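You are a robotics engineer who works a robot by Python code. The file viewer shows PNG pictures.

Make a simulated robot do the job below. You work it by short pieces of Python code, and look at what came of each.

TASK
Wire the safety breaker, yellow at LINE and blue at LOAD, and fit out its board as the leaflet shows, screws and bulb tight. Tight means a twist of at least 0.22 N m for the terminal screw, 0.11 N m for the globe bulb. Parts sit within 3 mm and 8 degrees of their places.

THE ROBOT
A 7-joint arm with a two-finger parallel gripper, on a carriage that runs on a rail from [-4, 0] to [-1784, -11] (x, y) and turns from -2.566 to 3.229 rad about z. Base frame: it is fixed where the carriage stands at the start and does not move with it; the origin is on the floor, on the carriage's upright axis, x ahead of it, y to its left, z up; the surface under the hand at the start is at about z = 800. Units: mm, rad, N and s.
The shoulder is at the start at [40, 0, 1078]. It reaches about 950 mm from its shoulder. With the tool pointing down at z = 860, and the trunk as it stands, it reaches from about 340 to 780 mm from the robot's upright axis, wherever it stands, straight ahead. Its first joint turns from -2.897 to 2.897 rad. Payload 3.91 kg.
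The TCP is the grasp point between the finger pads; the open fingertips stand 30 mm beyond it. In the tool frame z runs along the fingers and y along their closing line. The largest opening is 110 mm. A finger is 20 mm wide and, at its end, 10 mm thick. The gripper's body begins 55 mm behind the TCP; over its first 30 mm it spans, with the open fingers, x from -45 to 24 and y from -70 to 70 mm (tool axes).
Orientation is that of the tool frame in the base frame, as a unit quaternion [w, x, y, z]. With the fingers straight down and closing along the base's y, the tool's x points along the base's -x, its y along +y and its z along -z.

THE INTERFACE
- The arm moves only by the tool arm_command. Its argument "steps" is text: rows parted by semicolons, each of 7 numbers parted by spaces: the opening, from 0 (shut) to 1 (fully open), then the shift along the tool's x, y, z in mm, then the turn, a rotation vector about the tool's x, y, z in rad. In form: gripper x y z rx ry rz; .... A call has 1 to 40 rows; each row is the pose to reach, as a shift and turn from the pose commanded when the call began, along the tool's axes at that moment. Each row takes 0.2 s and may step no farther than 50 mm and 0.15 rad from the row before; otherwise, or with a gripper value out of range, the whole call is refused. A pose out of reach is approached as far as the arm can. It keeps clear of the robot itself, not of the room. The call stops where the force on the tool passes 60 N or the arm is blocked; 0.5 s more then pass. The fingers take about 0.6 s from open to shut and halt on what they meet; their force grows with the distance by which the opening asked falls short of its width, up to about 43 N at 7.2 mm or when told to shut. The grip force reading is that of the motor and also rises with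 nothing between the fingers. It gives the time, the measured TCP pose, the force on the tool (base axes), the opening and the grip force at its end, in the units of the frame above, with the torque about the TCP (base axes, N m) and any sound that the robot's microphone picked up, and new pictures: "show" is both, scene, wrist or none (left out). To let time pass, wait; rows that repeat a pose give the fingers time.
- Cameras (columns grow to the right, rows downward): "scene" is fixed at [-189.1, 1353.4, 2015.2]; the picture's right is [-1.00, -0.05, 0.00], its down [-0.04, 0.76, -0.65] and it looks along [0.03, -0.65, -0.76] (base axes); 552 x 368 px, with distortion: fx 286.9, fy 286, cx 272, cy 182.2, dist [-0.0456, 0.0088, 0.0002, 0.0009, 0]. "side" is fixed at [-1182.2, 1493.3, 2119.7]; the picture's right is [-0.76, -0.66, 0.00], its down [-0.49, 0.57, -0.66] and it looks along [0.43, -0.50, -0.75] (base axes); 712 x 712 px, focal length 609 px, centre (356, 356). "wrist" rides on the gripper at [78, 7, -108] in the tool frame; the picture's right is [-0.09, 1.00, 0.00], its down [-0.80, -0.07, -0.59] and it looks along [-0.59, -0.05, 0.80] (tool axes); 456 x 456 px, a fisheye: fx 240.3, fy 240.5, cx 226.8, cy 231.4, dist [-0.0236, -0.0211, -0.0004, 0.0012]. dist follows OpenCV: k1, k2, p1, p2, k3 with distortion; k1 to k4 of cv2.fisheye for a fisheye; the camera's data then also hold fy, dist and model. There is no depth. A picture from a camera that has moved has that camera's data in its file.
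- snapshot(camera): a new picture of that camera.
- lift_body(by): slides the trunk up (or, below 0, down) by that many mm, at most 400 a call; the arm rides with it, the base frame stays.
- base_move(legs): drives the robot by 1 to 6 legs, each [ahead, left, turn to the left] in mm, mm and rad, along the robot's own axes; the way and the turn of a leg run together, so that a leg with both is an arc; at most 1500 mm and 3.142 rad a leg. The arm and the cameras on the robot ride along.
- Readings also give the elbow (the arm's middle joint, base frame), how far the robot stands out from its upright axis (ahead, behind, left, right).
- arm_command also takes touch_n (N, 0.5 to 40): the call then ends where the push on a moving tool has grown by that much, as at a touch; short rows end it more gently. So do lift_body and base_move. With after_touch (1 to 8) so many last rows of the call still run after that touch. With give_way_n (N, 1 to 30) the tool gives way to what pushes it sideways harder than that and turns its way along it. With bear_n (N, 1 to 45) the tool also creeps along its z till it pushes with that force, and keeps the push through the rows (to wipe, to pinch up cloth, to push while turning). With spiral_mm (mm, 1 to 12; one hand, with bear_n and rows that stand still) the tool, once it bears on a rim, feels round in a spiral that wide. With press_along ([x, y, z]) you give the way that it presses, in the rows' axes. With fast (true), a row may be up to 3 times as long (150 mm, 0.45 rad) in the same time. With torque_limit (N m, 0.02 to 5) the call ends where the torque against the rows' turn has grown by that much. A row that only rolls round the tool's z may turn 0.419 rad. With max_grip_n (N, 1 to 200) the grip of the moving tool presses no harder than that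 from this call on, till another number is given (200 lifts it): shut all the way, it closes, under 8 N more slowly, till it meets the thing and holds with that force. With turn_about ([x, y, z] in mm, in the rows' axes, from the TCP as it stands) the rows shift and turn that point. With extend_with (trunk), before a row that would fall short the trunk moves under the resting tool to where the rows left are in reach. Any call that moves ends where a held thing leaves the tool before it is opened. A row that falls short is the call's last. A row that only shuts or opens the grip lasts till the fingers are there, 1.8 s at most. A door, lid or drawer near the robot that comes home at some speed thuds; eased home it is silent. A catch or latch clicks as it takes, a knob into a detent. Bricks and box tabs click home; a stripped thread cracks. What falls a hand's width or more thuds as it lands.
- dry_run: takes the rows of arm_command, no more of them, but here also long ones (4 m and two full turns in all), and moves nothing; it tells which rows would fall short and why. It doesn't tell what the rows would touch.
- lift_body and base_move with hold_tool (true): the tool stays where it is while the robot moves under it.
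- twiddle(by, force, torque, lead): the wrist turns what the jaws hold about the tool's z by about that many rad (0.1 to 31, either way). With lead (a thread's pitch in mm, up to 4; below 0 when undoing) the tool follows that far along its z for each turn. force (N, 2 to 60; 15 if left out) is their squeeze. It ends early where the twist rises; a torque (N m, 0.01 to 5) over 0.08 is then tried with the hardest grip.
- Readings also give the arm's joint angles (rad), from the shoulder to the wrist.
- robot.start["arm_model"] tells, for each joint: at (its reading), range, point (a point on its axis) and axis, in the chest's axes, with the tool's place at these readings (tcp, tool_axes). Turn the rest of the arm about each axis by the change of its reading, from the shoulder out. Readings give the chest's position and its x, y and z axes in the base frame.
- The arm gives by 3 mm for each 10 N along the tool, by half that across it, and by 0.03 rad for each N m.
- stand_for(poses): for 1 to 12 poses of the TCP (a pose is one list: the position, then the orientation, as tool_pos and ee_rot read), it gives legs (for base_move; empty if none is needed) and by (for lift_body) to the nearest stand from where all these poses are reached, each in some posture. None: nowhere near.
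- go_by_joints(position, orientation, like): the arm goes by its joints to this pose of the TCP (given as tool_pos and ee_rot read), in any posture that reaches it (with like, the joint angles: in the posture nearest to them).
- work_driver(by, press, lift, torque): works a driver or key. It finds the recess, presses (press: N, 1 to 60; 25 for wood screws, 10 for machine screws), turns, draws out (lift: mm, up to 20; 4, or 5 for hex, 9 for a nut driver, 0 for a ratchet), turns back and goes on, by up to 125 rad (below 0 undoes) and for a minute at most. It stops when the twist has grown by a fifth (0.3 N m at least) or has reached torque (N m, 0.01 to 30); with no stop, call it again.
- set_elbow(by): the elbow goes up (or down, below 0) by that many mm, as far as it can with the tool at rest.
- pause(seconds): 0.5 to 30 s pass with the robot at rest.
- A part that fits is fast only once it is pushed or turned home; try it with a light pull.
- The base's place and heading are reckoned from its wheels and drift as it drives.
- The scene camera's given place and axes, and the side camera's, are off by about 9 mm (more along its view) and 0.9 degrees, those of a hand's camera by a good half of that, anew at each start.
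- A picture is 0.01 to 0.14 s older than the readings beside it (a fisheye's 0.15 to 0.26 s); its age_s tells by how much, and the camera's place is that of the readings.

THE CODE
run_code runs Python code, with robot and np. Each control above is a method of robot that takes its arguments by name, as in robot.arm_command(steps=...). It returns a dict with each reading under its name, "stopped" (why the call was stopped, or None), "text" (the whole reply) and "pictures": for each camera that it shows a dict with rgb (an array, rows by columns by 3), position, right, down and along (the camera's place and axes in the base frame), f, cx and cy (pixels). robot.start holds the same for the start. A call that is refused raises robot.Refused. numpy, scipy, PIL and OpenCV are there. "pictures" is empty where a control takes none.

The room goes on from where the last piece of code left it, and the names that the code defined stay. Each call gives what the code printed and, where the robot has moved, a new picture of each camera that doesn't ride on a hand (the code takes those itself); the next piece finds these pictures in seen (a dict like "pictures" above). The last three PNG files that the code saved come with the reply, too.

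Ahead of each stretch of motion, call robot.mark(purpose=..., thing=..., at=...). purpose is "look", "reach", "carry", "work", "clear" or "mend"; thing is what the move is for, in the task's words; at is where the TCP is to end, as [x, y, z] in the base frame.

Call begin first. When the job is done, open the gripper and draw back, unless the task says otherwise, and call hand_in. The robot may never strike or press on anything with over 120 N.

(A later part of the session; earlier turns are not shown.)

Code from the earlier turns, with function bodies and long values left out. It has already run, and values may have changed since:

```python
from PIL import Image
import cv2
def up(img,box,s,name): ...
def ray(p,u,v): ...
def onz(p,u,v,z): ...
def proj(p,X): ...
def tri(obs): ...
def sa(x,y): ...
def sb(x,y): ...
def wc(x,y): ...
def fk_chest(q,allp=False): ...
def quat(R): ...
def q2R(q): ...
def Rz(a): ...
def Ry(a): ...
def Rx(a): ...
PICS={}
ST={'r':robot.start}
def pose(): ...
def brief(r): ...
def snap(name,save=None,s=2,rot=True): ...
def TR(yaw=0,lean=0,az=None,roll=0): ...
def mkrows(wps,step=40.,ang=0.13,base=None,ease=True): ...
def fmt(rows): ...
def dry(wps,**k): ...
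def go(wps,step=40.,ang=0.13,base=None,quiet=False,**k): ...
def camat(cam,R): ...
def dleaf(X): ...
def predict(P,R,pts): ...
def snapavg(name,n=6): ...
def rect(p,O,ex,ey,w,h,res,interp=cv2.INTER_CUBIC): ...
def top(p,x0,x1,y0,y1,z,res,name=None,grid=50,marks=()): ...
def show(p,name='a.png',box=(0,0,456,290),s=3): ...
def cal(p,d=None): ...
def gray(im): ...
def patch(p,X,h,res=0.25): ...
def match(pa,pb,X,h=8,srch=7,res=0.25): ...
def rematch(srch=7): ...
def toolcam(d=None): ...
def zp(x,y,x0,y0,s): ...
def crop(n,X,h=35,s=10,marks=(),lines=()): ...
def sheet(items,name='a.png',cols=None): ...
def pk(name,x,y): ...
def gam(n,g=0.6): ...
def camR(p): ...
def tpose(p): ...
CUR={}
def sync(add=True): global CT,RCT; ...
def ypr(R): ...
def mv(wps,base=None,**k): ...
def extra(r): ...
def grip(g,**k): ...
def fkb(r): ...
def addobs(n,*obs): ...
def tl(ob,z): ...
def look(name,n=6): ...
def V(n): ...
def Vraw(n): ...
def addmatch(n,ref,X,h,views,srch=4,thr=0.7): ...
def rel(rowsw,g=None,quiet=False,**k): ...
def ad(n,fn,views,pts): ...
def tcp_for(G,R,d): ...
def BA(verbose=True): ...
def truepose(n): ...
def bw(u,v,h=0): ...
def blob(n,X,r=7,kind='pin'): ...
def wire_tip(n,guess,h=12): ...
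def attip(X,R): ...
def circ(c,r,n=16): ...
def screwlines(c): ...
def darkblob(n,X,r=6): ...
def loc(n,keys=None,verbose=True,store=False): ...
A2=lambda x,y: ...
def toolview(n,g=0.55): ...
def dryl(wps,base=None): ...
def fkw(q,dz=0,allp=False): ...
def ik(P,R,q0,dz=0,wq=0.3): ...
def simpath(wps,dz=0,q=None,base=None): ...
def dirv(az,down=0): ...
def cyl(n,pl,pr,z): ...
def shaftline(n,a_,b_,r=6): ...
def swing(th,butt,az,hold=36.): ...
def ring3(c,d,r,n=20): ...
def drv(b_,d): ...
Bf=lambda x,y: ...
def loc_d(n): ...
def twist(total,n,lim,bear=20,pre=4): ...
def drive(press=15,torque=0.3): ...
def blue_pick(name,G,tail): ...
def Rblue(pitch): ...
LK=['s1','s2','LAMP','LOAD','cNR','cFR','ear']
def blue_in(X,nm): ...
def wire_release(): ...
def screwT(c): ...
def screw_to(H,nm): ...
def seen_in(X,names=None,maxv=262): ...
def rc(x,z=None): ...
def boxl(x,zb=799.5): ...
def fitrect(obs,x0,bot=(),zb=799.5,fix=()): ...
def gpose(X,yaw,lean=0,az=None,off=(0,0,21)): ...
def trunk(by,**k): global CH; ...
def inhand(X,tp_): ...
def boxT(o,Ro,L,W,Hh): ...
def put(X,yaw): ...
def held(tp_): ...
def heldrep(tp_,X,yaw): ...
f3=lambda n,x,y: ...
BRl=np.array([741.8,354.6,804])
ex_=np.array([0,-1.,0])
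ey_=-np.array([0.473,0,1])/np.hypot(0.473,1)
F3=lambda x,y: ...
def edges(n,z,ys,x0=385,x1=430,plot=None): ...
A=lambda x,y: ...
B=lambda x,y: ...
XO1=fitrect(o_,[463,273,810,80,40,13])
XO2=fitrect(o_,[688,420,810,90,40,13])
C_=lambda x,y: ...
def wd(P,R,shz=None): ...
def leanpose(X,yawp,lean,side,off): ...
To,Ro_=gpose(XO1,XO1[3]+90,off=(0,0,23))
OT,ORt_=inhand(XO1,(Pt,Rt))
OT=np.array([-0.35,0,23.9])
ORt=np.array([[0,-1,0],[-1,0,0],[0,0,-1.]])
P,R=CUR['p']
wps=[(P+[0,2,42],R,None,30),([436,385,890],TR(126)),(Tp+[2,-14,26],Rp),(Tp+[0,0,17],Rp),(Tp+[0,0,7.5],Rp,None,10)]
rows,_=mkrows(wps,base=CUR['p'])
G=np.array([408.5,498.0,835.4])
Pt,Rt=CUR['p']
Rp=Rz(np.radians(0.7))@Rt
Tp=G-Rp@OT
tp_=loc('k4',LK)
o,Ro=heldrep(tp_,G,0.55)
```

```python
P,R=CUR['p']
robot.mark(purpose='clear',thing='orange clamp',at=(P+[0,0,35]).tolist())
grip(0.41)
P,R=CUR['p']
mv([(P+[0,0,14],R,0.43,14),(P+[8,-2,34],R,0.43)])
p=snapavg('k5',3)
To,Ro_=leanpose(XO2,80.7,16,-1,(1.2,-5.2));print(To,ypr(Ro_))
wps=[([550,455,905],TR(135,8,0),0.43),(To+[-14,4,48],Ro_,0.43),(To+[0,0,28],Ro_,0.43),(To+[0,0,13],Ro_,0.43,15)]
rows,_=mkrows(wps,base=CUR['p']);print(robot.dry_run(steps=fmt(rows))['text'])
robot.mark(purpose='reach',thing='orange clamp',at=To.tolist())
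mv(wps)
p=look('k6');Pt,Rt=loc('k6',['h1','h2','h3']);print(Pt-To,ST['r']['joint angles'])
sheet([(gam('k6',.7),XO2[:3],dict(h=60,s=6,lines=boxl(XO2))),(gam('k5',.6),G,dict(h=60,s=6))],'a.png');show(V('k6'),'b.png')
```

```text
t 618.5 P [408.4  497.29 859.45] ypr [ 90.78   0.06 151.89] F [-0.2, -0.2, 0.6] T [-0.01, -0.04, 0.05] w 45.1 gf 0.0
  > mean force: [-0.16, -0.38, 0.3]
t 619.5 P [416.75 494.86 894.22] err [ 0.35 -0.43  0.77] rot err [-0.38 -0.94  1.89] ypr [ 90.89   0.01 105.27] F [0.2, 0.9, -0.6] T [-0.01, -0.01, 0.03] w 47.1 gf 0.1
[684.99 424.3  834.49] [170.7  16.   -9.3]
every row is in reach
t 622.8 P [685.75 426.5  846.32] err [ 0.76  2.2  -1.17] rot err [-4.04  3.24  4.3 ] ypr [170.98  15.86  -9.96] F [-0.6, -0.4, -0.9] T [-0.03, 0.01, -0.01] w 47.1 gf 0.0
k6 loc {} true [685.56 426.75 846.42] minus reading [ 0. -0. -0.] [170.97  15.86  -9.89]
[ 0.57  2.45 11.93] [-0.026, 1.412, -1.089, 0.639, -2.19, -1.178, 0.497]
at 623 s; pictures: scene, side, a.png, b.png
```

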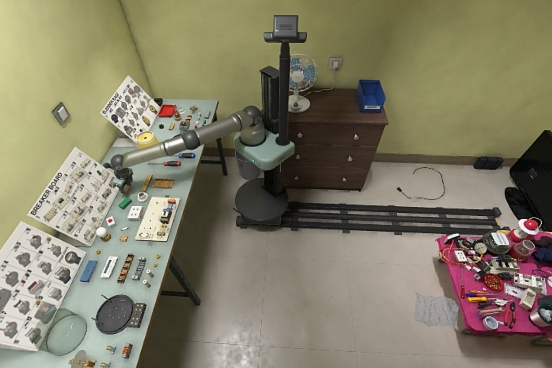

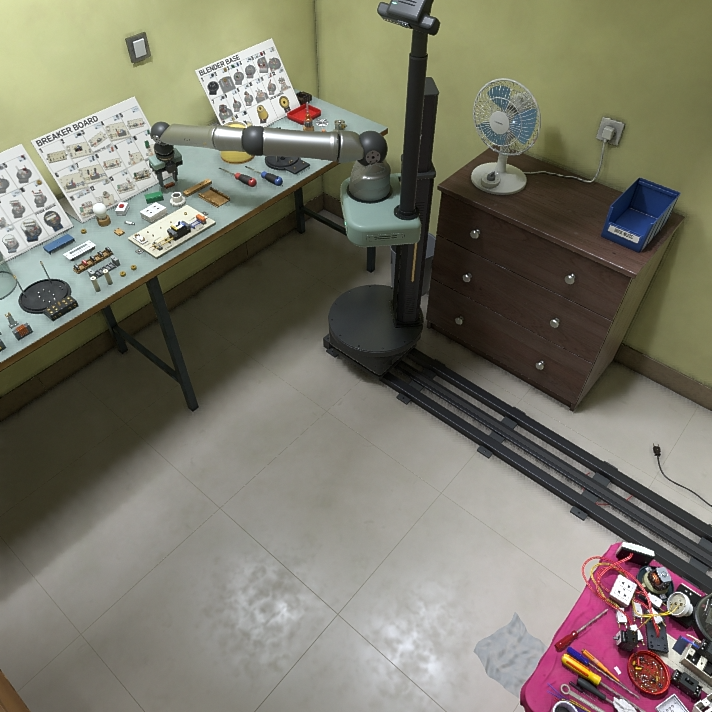

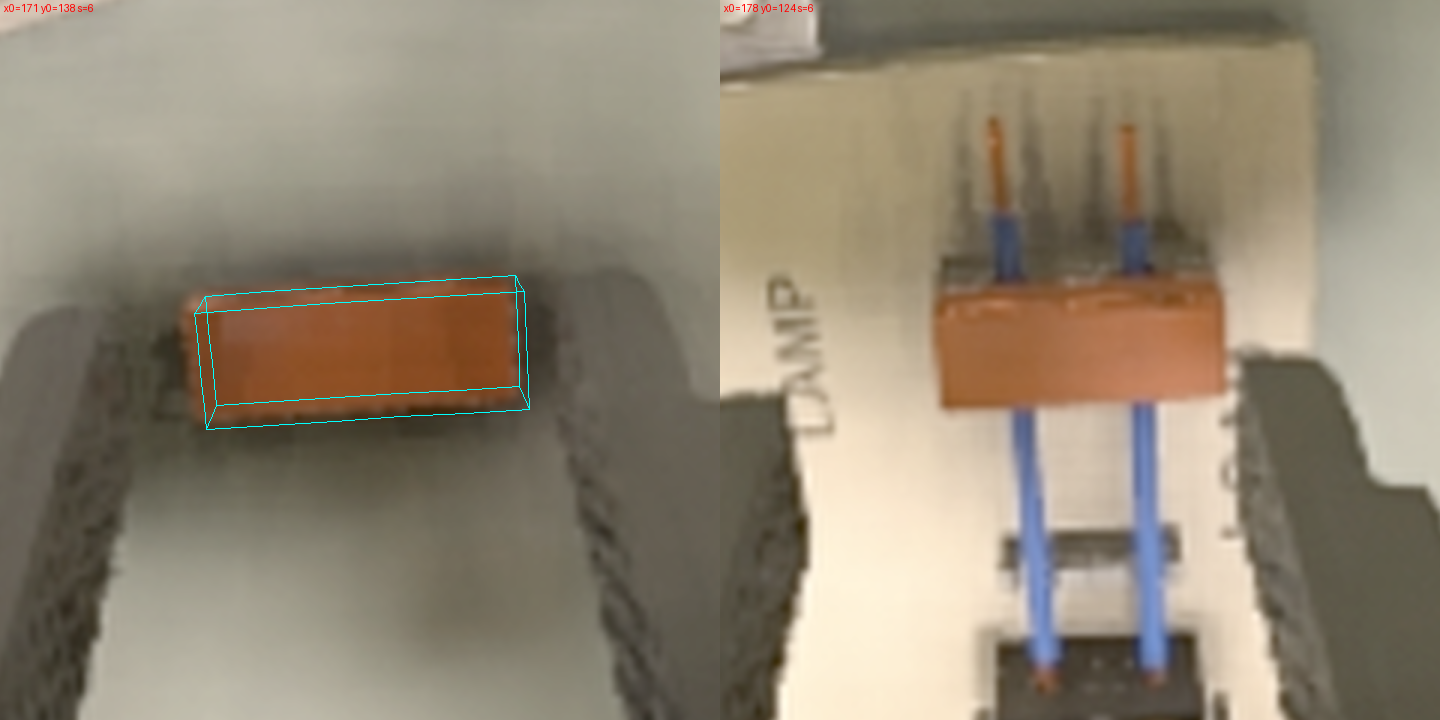

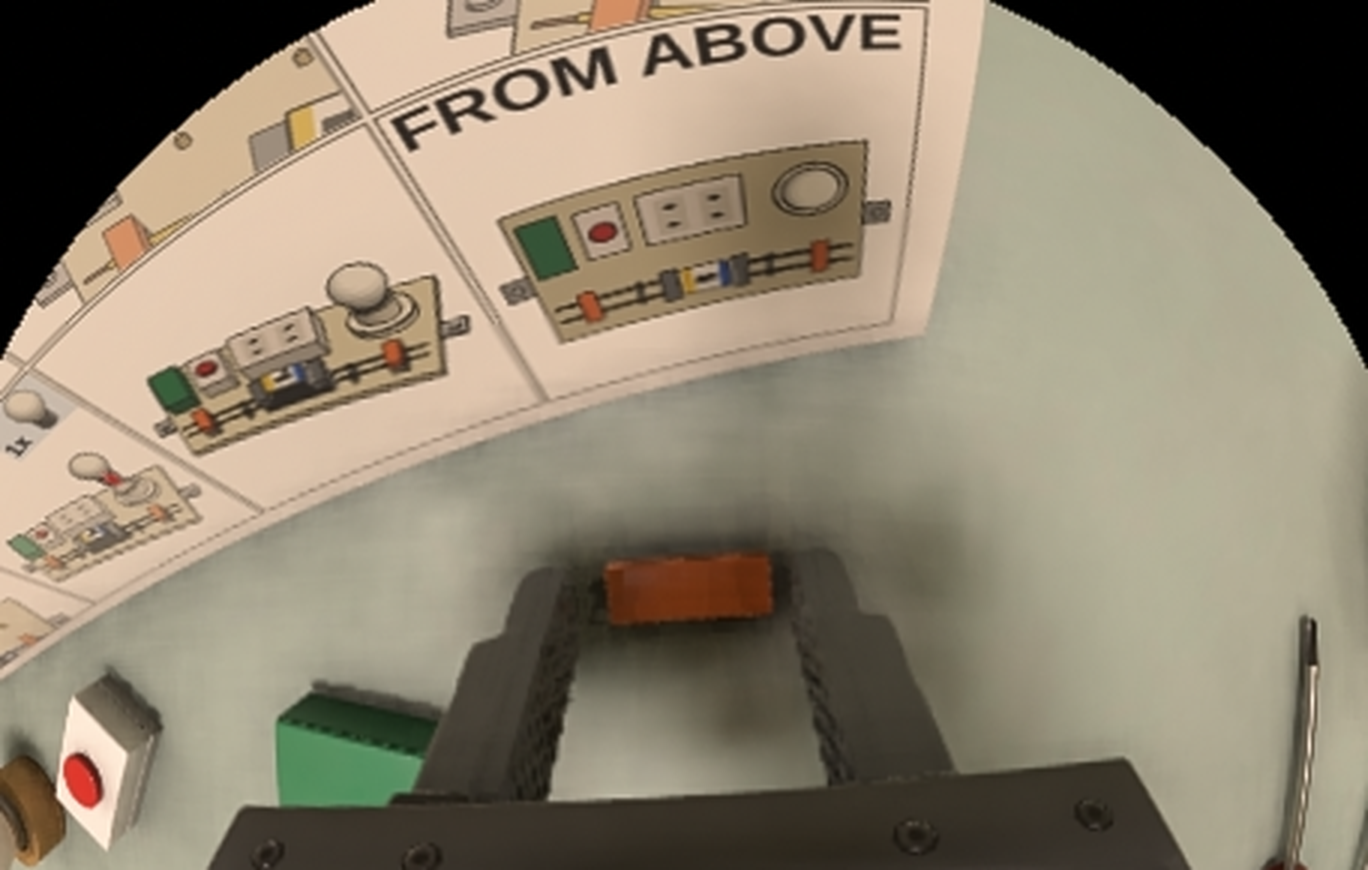

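```python
XO2c=XO2.copy();XO2c[:3]+=-1.2*Rt[:,1]+0.6*dirv(-9.3);XO2c[2]=810.8
To,Ro_=leanpose(XO2c,80.7,16,-1,(1.2,-5.2))
mv([(To+[0,0,6],Ro_),(To,Ro_,None,4)])
grip(0.27)
p=look('k7');Pt,Rt=CUR['p']=truepose('k7')
OT,ORt=inhand(XO2c,(Pt,Rt));print(OT,ORt)
OT[1]=0
sheet([(toolview('k7',.6),OT,dict(h=45,s=8)),(toolview('k7',.6),OT,dict(h=45,s=8,lines=boxT(OT,ORt,38,13.4,11.2)))],'a.png')
Image.fromarray(rect(gam('k6',.9),BRl-170*ex_-85*ey_,ex_,ey_,172,88,0.12,cv2.INTER_LANCZOS4)).save('b.png')
```

```text
t 624.3 P [685.14 424.07 834.3 ] err [-0.63 -1.31 -0.14] rot err [-1.1   4.09  4.17] ypr [170.95  15.78  -9.41] F [-0.2, -0.1, 0.4] T [-0.01, 0.01, -0.01] w 47.1 gf 0.1
t 624.9 P [685.66 423.42 832.71] ypr [170.58  16.3   -9.68] F [0.1, 0.0, 0.0] T [0.04, 0.07, 0.01] w 37.6 gf 34.8
  > mean force: [0.16, -0.27, 0.13]
[ 0.74 -1.78 22.95] [[-0.   -0.96  0.28]
 [-1.    0.    0.  ]
 [-0.   -0.28 -0.96]]
at 625 s; pictures: scene, side, a.png, b.png
```

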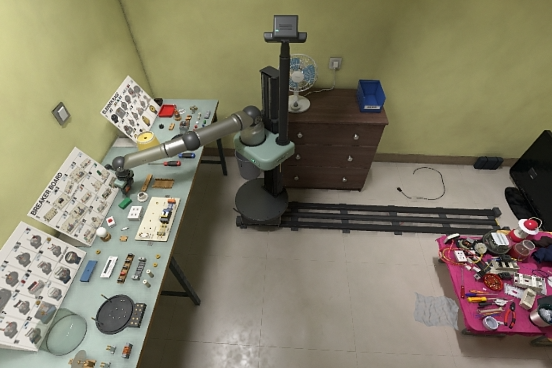

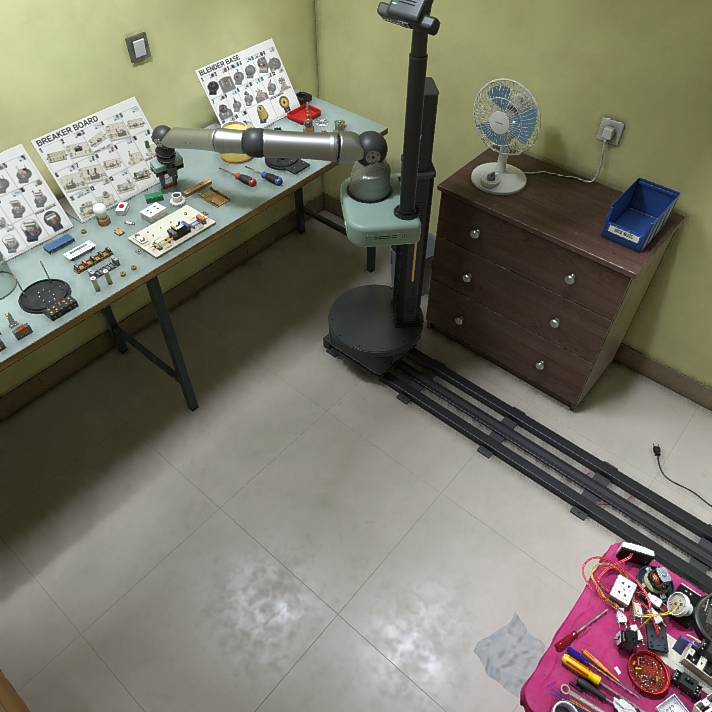

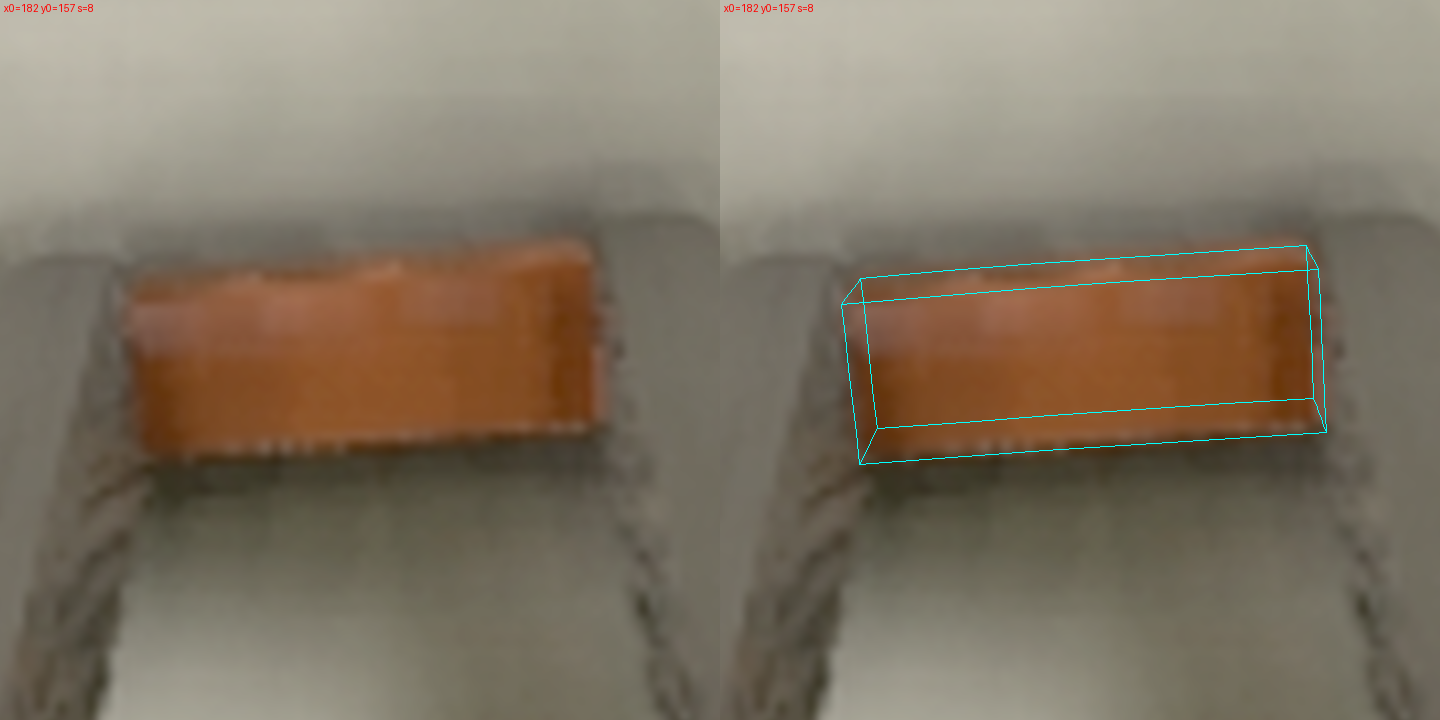

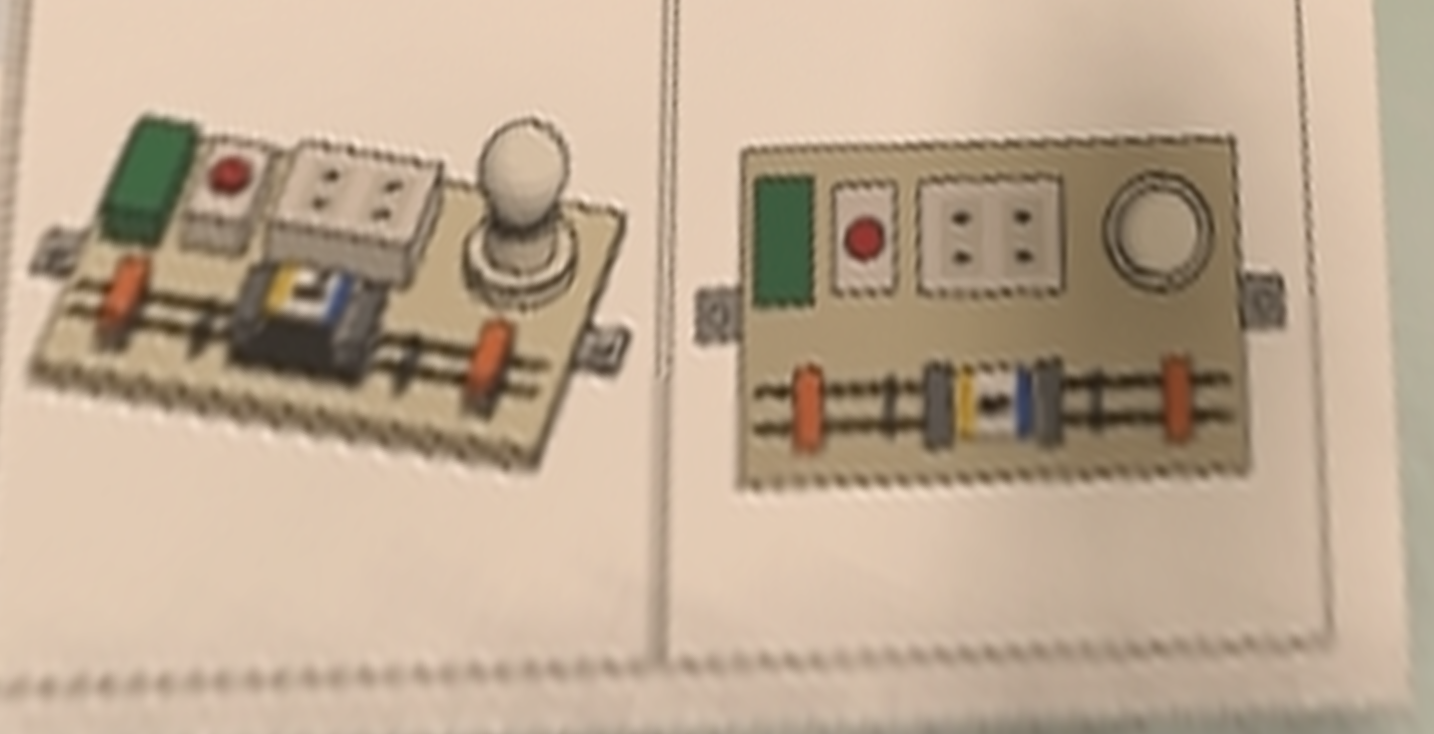

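```python
OT=np.array([1.1,0,22.95]);a_=np.radians(16.2);ORt=np.array([[0,-np.cos(a_),np.sin(a_)],[-1,0,0],[0,-np.sin(a_),-np.cos(a_)]])
G=np.array([406.9,688.4,835.5]);Tp,Rp=put(G,180.55);print(Tp,ypr(Rp))
P,R=CUR['p']
wps=[(P+[-6,2,38],R,None,30),([560,545,905],Rz(np.radians(50))@R),(Tp+[22,-14,40],Rp),(Tp+[2,-1,20],Rp),(Tp+[0,0,7.5],Rp,None,12)]
rows,_=mkrows(wps,base=CUR['p']);print(robot.dry_run(steps=fmt(rows))['text'])
robot.mark(purpose='carry',thing='orange clamp',at=Tp.tolist())
mv(wps)
LK3=['s2','l1','l2','cFL','cNL']
p=look('k8');tp_=loc('k8',LK3);o,Ro=heldrep(tp_,G,180.55);print(ST['r']['joint angles'])
sheet([(gam('k8',.5),G,dict(h=45,s=8)),(gam('k8',.5),G,dict(h=45,s=8,lines=boxT(o,Ro,38,13.4,11.2)+boxl([406.9,688.4,824.2,0.55,38,13.6],811.5)))],'a.png');show(V('k8'),'b.png')
```

```text
[406.97 680.94 857.23] [-89.45  16.2   90.55]
every row is in reach
t 629.6 P [405.78 681.82 867.28] err [-1.2   0.88  2.54] rot err [-0.92  5.83 -3.51] ypr [-89.7   16.15  91.5 ] F [-0.2, -0.4, 0.1] T [-0.01, 0.0, -0.02] w 37.6 gf 34.8
k8 loc {'l1': [-0.1, 0.2], 'l2': [-0.1, -0.1], 'cFL': [0.1, 0.3], 'cNL': [0.0, -1.2]} true [405.86 681.8  867.64] minus reading [-0.13  0.21 -0.01] [-89.77  16.19  91.36]
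held - goal [-1.19  0.85 10.4 ] rot deg [-0.02  0.31 -0.27]
[-0.428, 1.215, -0.719, 0.843, -2.196, -1.1, -0.941]
at 630 s; pictures: scene, side, a.png, b.png
```

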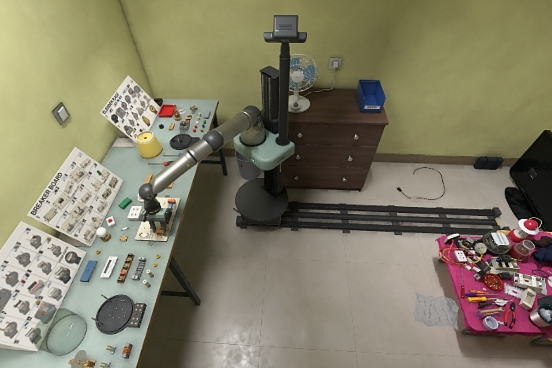

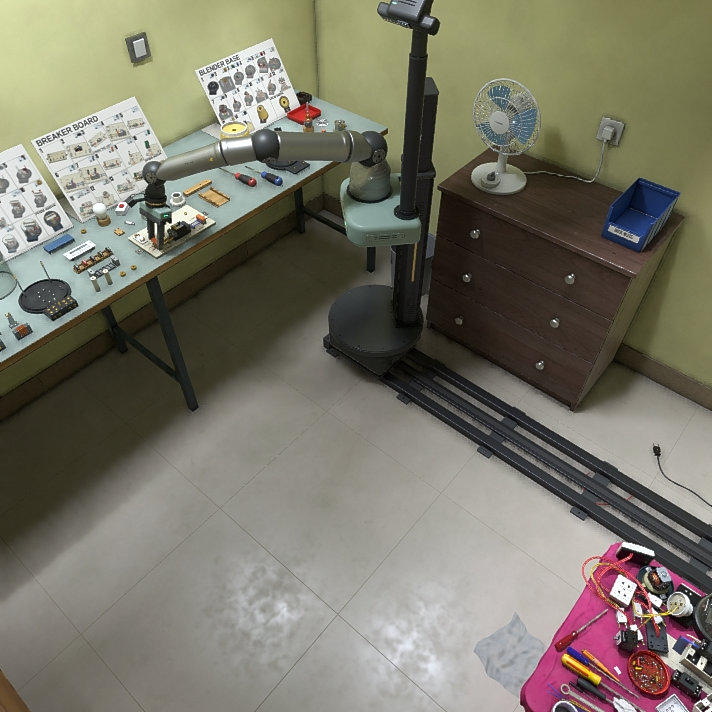

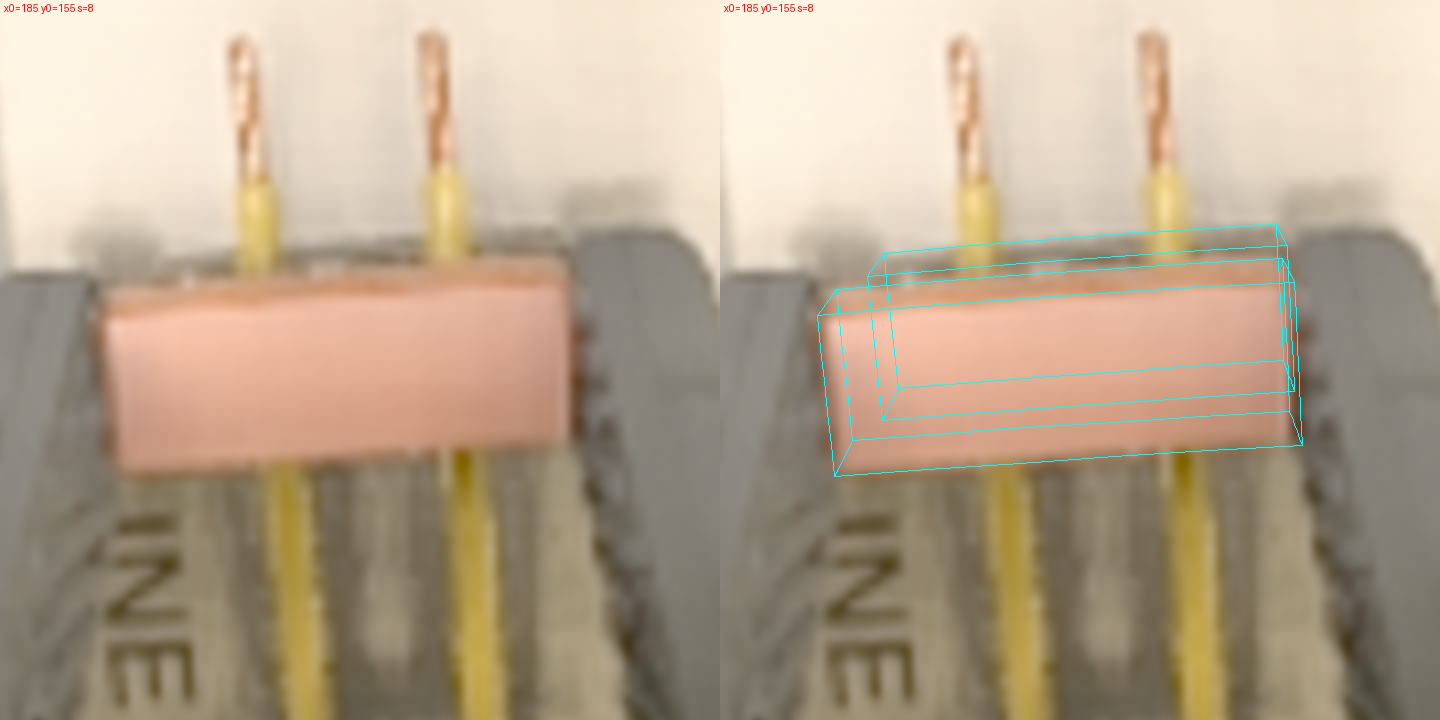

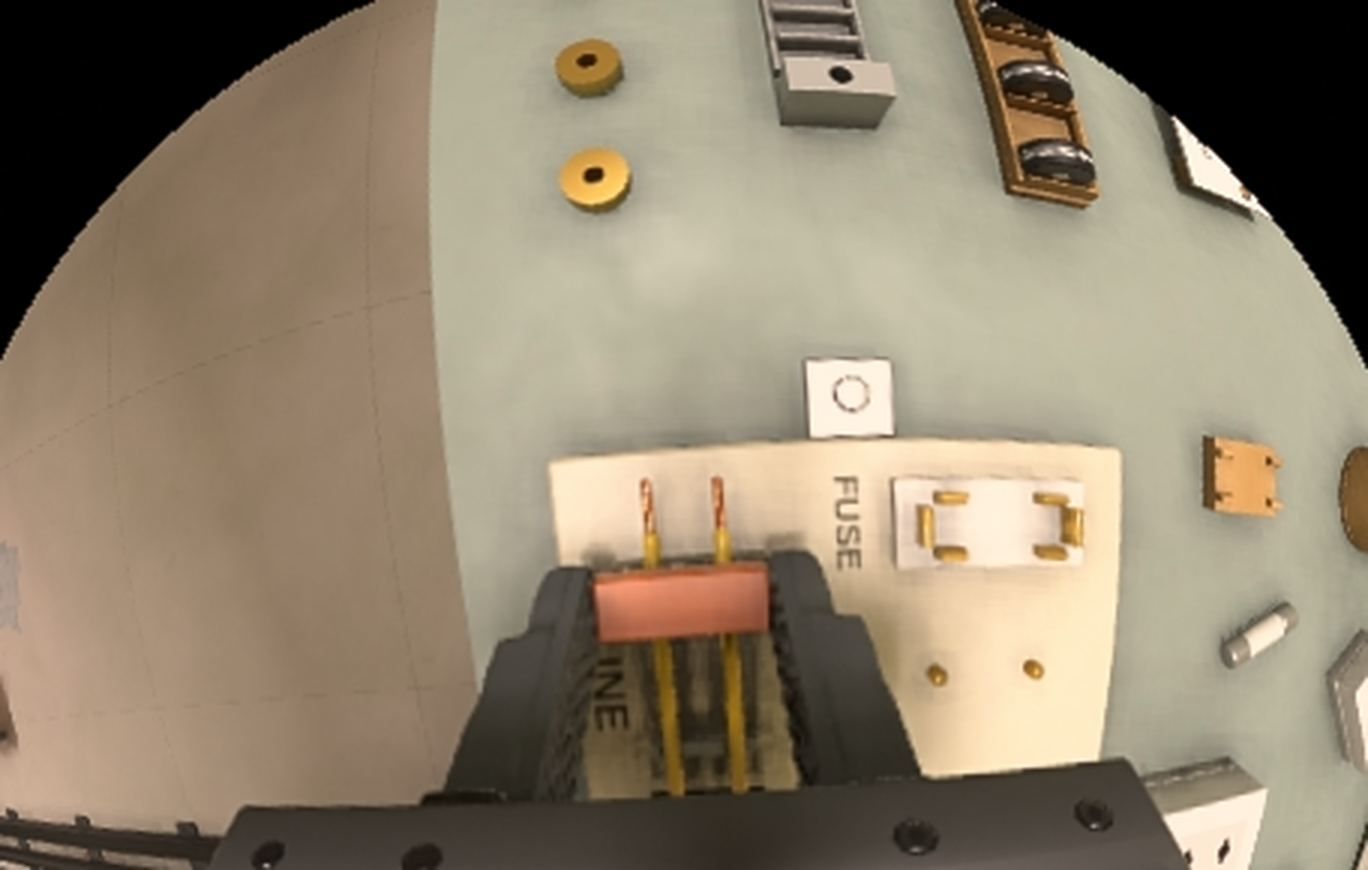

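```python
G=np.array([406.8,688.4,835.5]);Tp,Rp=put(G,180.55)
r=mv([(Tp+[0,0,7],Rp),(Tp+[0,0,5.2],Rp),(Tp+[0,0,-3],Rp,None,1.4)],touch_n=4)
p=look('k9');tp_=loc('k9',LK3);o,Ro=heldrep(tp_,G,180.55);print(ST['r']['text'].split('\n')[3:6])
sheet([(gam('k9',.5),G,dict(h=45,s=8)),(gam('k9',.5),G,dict(h=45,s=8,lines=boxT(o,Ro,38,13.4,11.2)+boxl([406.9,688.4,824.2,0.55,38,13.6],811.5)))],'a.png')
```

```text
t 632.2 P [407.11 682.78 858.28] err [0.24 1.84 4.05] rot err [-0.06 -2.54  3.  ] ypr [-89.26  16.2   90.22] F [0.0, 0.7, 0.5] T [0.02, -0.02, -0.03] w 37.6 gf 34.3
  STOP: stopped in row 8: the force on the tool changed by as much as was asked; the commanded pose now lies on the row's line, as far along as the tool got
  > heard: snap
  > stopped in row 8: the force on the tool changed by as much as was asked; the commanded pose now lies on the row's line, as far along as the tool got
k9 loc {'l1': [-0.1, 0.2], 'l2': [0.1, 0.1], 'cFL': [-0.0, 0.3], 'cNL': [0.0, -1.0]} true [407.21 681.02 858.88] minus reading [ 0.11 -1.76  0.6 ] [-89.32  16.19  90.12]
held - goal [0.39 0.07 1.64] rot deg [-0.01 -0.16  0.11]
['wrist_force: [0.4, 0.3, 0.2]', 'mean force: [0.56, 0.56, 0.59]', 'torque: [-0.01, 0.01, 0.03]']
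at 633 s; pictures: scene, side, a.png
```

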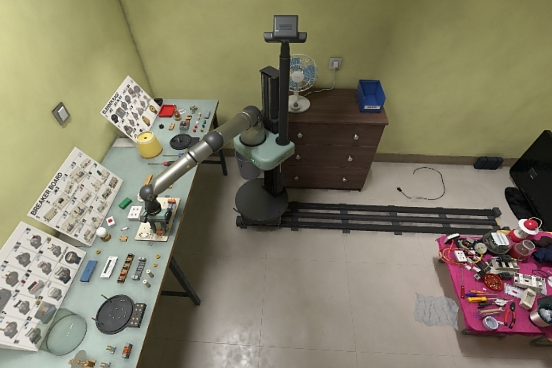

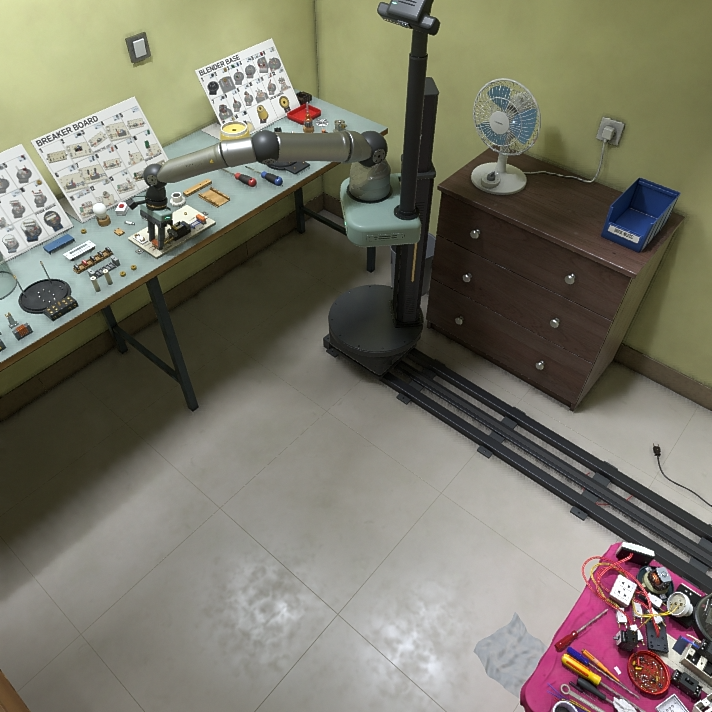

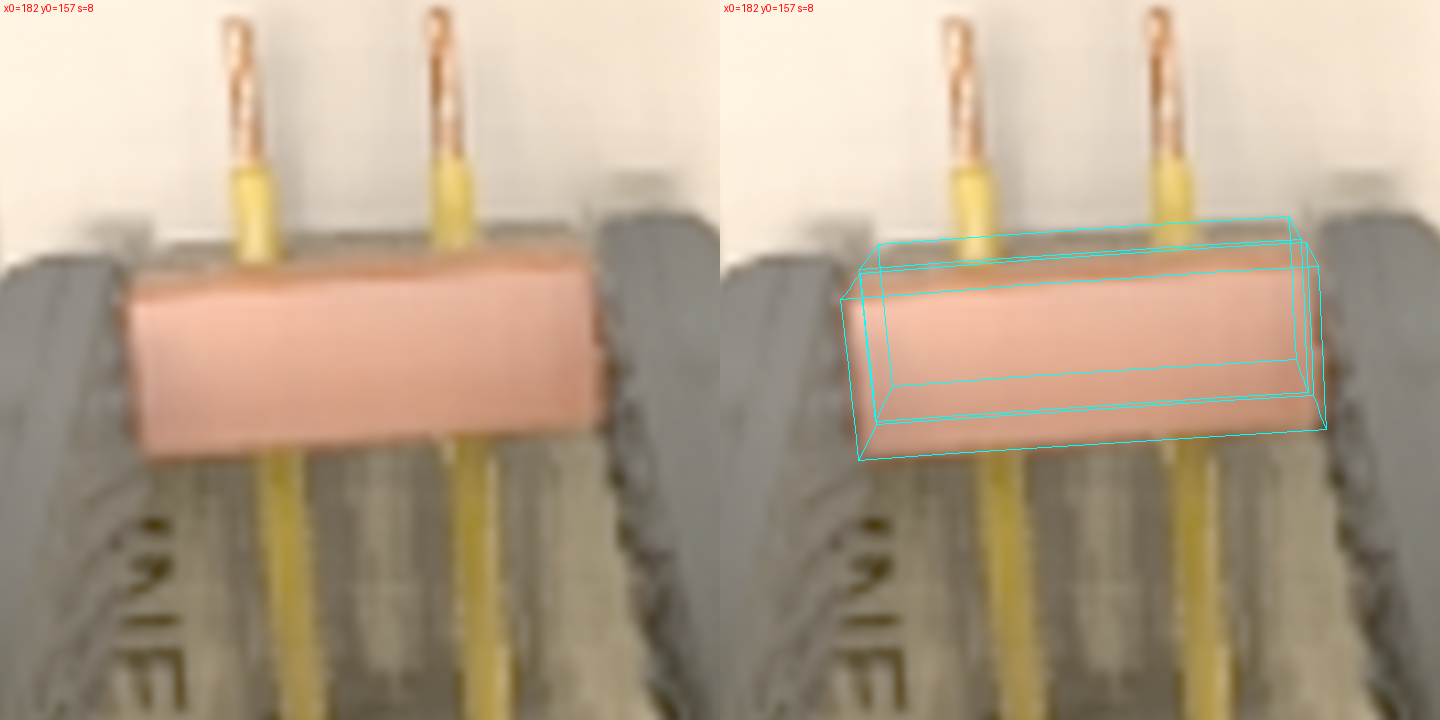

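```python
robot.mark(purpose='work',thing='orange clamp',at=(CUR['p'][0]-[0,0,1]).tolist())
r=rel([(0,0,-1.3*i) for i in range(1,5)],touch_n=7)
p=look('k10');tp_=loc('k10',LK3);o,Ro=heldrep(tp_,G,180.55);print(ST['r']['text'].split('\n')[3:6])
vs=[n for n in PICS if n!='tmp']
FH=np.array([487,703,820.]);FU=np.array([600,660,805.])
for X in(FH,FU):
    for o_ in seen_in(X)[:12]:print(o_)
    print()
```

```text
t 634.1 P [407.09 682.73 858.26] ypr [-89.26  16.23  90.24] F [0.7, 0.2, 1.0] T [-0.01, 0.01, 0.0] w 37.6 gf 34.9
  STOP: stopped in row 4: the force on the tool changed by as much as was asked; the commanded pose now lies on the row's line, as far along as the tool got
  > stopped in row 4: the force on the tool changed by as much as was asked; the commanded pose now lies on the row's line, as far along as the tool got
k10 loc {'l1': [-0.1, 0.2], 'l2': [0.1, 0.0], 'cFL': [-0.1, 0.2], 'cNL': [0.0, -1.0]} true [407.21 681.   858.84] minus reading [ 0.12 -1.73  0.59] [-89.31  16.21  90.14]
held - goal [0.38 0.06 1.61] rot deg [ 0.01 -0.15  0.12]
['wrist_force: [0.1, 0.0, -0.2]', 'mean force: [0.23, 0.52, 0.49]', 'torque: [0.02, 0.01, -0.01]']
(172, 'c4', [339.0, 82.0], [0.43, 0.01, -0.9])
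(179, 'c3', [334.0, 83.0], [0.41, 0.0, -0.91])
(183, 'k10', [335.0, 174.0], [0.4, -0.11, -0.91])
(183, 'k9', [335.0, 174.0], [0.4, -0.11, -0.91])
(191, 'k8', [332.0, 173.0], [0.39, -0.11, -0.92])
(195, 'w4', [140.0, 240.0], [0.39, 0.67, -0.63])
(199, 'w6', [142.0, 245.0], [0.39, 0.69, -0.61])
(201, 'w7', [143.0, 245.0], [0.38, 0.69, -0.61])
(201, 'w8', [143.0, 244.0], [0.38, 0.7, -0.61])
(202, 'w3', [143.0, 227.0], [0.39, 0.64, -0.66])
(204, 'w5', [144.0, 249.0], [0.38, 0.7, -0.6])
(206, 'w14', [123.0, 229.0], [0.46, 0.69, -0.55])

(251, 'w4', [32.0, 202.0], [0.76, 0.35, -0.55])
(252, 'w6', [34.0, 207.0], [0.75, 0.37, -0.54])
(253, 'w7', [35.0, 208.0], [0.75, 0.38, -0.54])
(254, 'w8', [35.0, 207.0], [0.75, 0.38, -0.54])
(255, 'w5', [37.0, 211.0], [0.74, 0.39, -0.54])
(256, 'c4', [426.0, 149.0], [0.73, -0.16, -0.67])
(257, 'w3', [37.0, 193.0], [0.75, 0.34, -0.57])
(261, 'c3', [421.0, 146.0], [0.71, -0.16, -0.68])
(264, 'w14', [22.0, 197.0], [0.79, 0.38, -0.49])
(267, 'w15', [27.0, 211.0], [0.77, 0.39, -0.5])
(268, 'k10', [418.0, 218.0], [0.7, -0.24, -0.68])
(268, 'k9', [418.0, 218.0], [0.7, -0.24, -0.68])
at 635 s; pictures: scene, side
```

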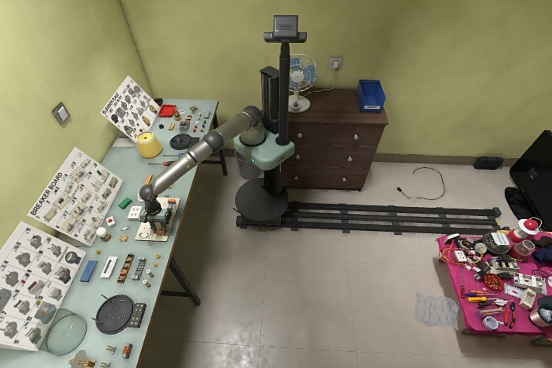

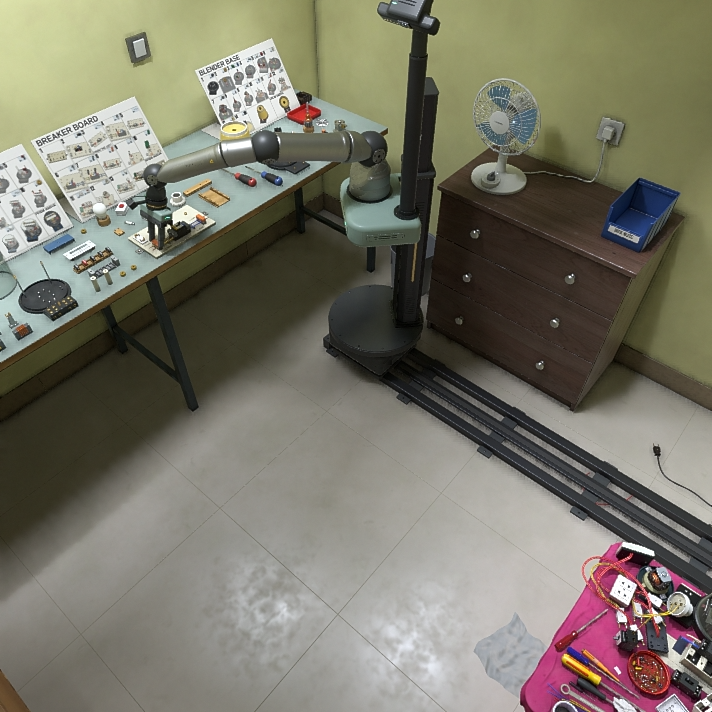

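```python
sheet([(gam(n,1.3),FH,dict(h=40,s=6)) for n in('c4','k10','w4','w14','c8','e8')],'a.png',3)
sheet([(gam(n,.9),FU,dict(h=20,s=12)) for n in('w4','c4','k10','e3','e8','k8')],'b.png',3)
```

```text
at 635 s; pictures: a.png, b.png
```

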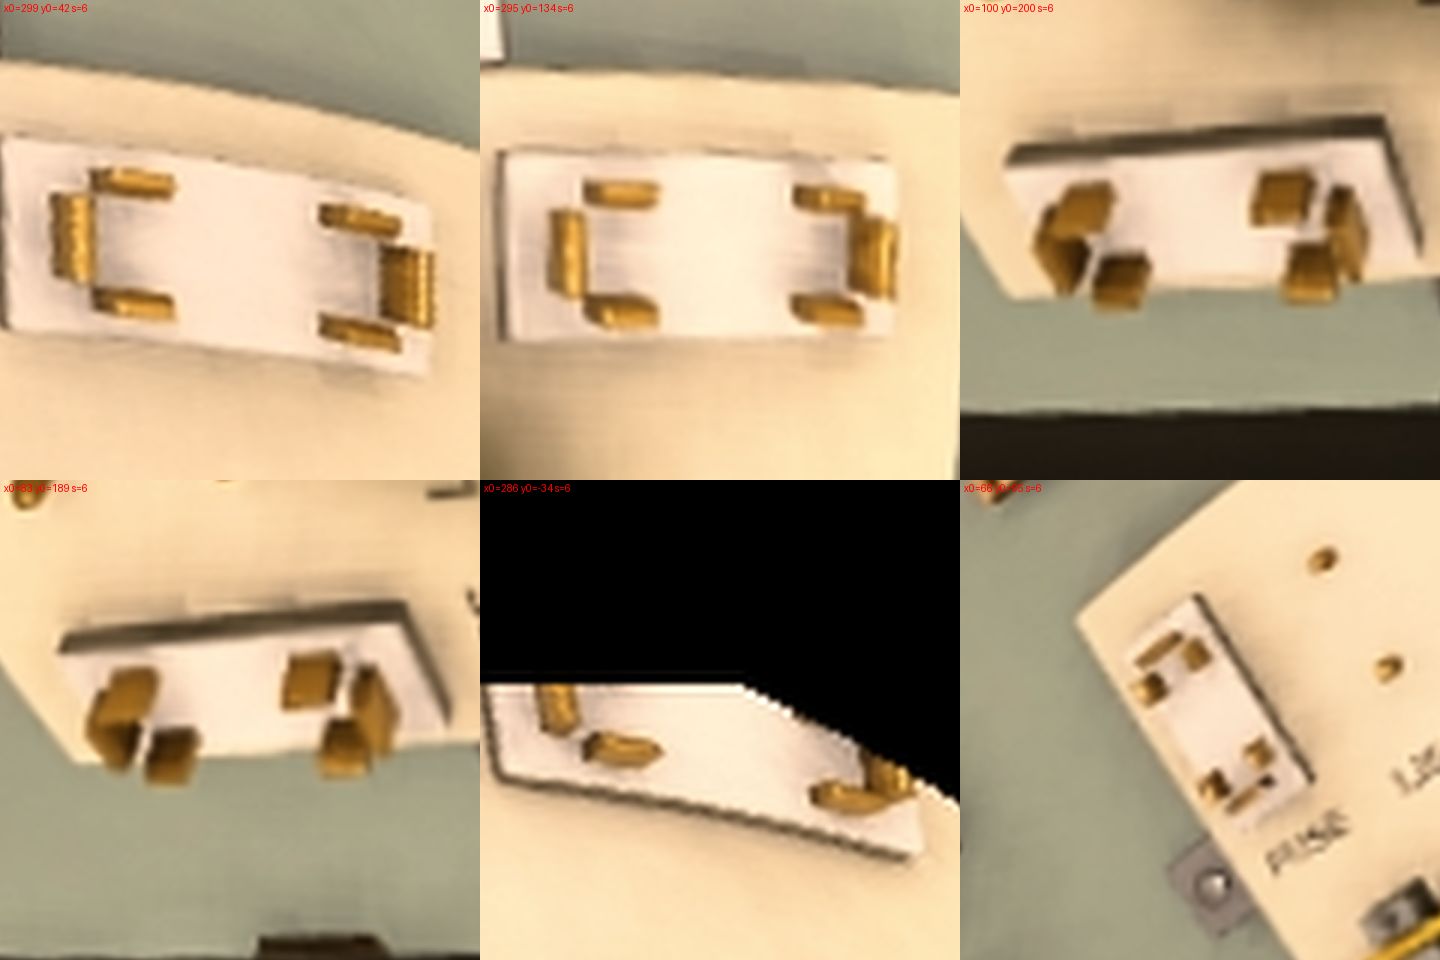

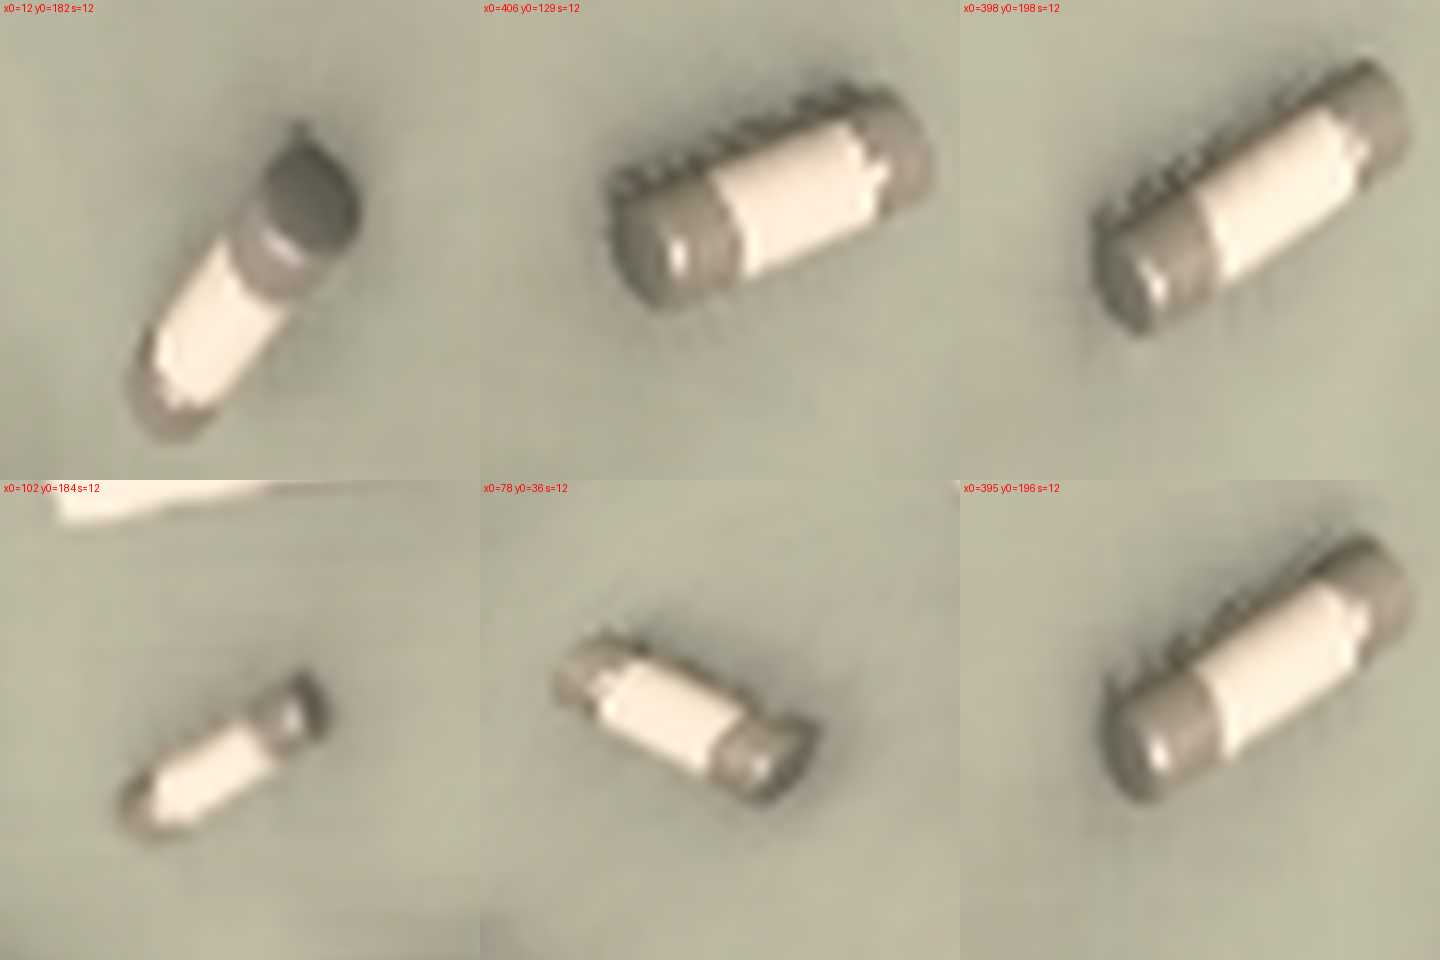

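```python
A=lambda x,y:pk('a.png',x,y);B=lambda x,y:pk('b.png',x,y)
FB=fitrect([A(*q) for q in[(10,137),(430,205),(428,378),(12,328),(507,153),(897,160),(893,337),(512,338),(1005,167),(1382,137),(1420,255),(60,655),(402,622),(445,722),(503,772),(917,850),(1193,597),(1308,782)]],[487,703,816,0.5,52,24])
for nm,qs in dict(NS=[(1278,218),(307,703),(137,310),(624,320)],NN=[(1310,298),(345,771),(137,184),(624,195)],FS=[(1080,228),(125,715),(368,340),(833,316)],FN=[(1117,304),(169,780),(368,226),(836,200)],EN=[(86,240),(577,255),(1360,255),(390,735)],EF=[(425,290),(888,260),(1050,268),(100,745)]).items():
    X,e=tri([A(*q) for q in qs]);print(nm,X,X-[*FB[:2],0],e)
# fuse
eA,e=tri([B(312,198),B(640,252),B(1120,282),B(312,708),B(793,760),B(1126,745)]);print(eA,e)
eB,e=tri([B(175,392),B(902,143),B(1380,110),B(138,813),B(580,667),B(1383,590)]);print(eB,e,np.linalg.norm(eA-eB),np.degrees(np.arctan2(*(eB-eA)[1::-1])))
def cyll(c,d,L,r):return [ring3(c+s_*d,d,r) for s_ in(-L/2,L/2,-L/2+8,L/2-8)]
fc=(eA+eB)/2;fc[2]=804.5;fd=eB-eA;fd[2]=0;fd/=np.linalg.norm(fd)
sheet([(gam(n,.9),FU,dict(h=20,s=12,lines=cyll(fc,fd,36,5))) for n in('w4','c4','k10','e3','e8','k8')],'c.png',3)
```

```text
[487.67 701.82 815.88   0.34  55.2   22.71] rms px 0.7040264535832433 max 1.4068409003707245
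NS [471.97 693.91 825.25] [-15.7   -7.91 825.25] [[0.1, -0.2], [-0.1, 0.1], [0.1, -0.2], [-0.1, 0.2]]
NN [471.9  708.69 825.66] [-15.77   6.87 825.66] [[0.2, -0.3], [-0.1, 0.2], [-0.0, -0.5], [0.1, 0.4]]
FS [501.13 694.31 824.81] [ 13.46  -7.51 824.81] [[-0.4, 0.0], [-0.1, 0.1], [-0.3, -0.4], [-0.3, 0.2]]
FN [500.77 708.66 825.6 ] [ 13.1    6.84 825.6 ] [[0.1, -0.1], [-0.2, 0.1], [-0.0, -0.7], [-0.1, 0.6]]
EN [464.52 701.79 825.31] [-23.15  -0.02 825.31] [[-2.3, -1.1], [-2.0, 0.0], [-1.5, 0.3], [-2.1, 0.4]]
EF [509.49 701.74 824.36] [ 21.82  -0.08 824.36] [[-0.2, -0.1], [-0.3, -0.1], [-0.5, -0.4], [0.1, 0.5]]
[589.55 657.43 804.07] [[-0.5, 0.2], [-0.2, -0.2], [-0.2, -0.2], [-0.3, -0.7], [-1.0, 0.7], [-0.3, 0.4]]
[622.78 672.59 805.43] [[-0.9, 0.4], [-0.5, 0.1], [-0.5, -0.0], [-0.1, 0.3], [-0.3, -0.0], [-0.5, -0.4]] 36.551168553168324 24.508106338837294
at 635 s; pictures: c.png
```

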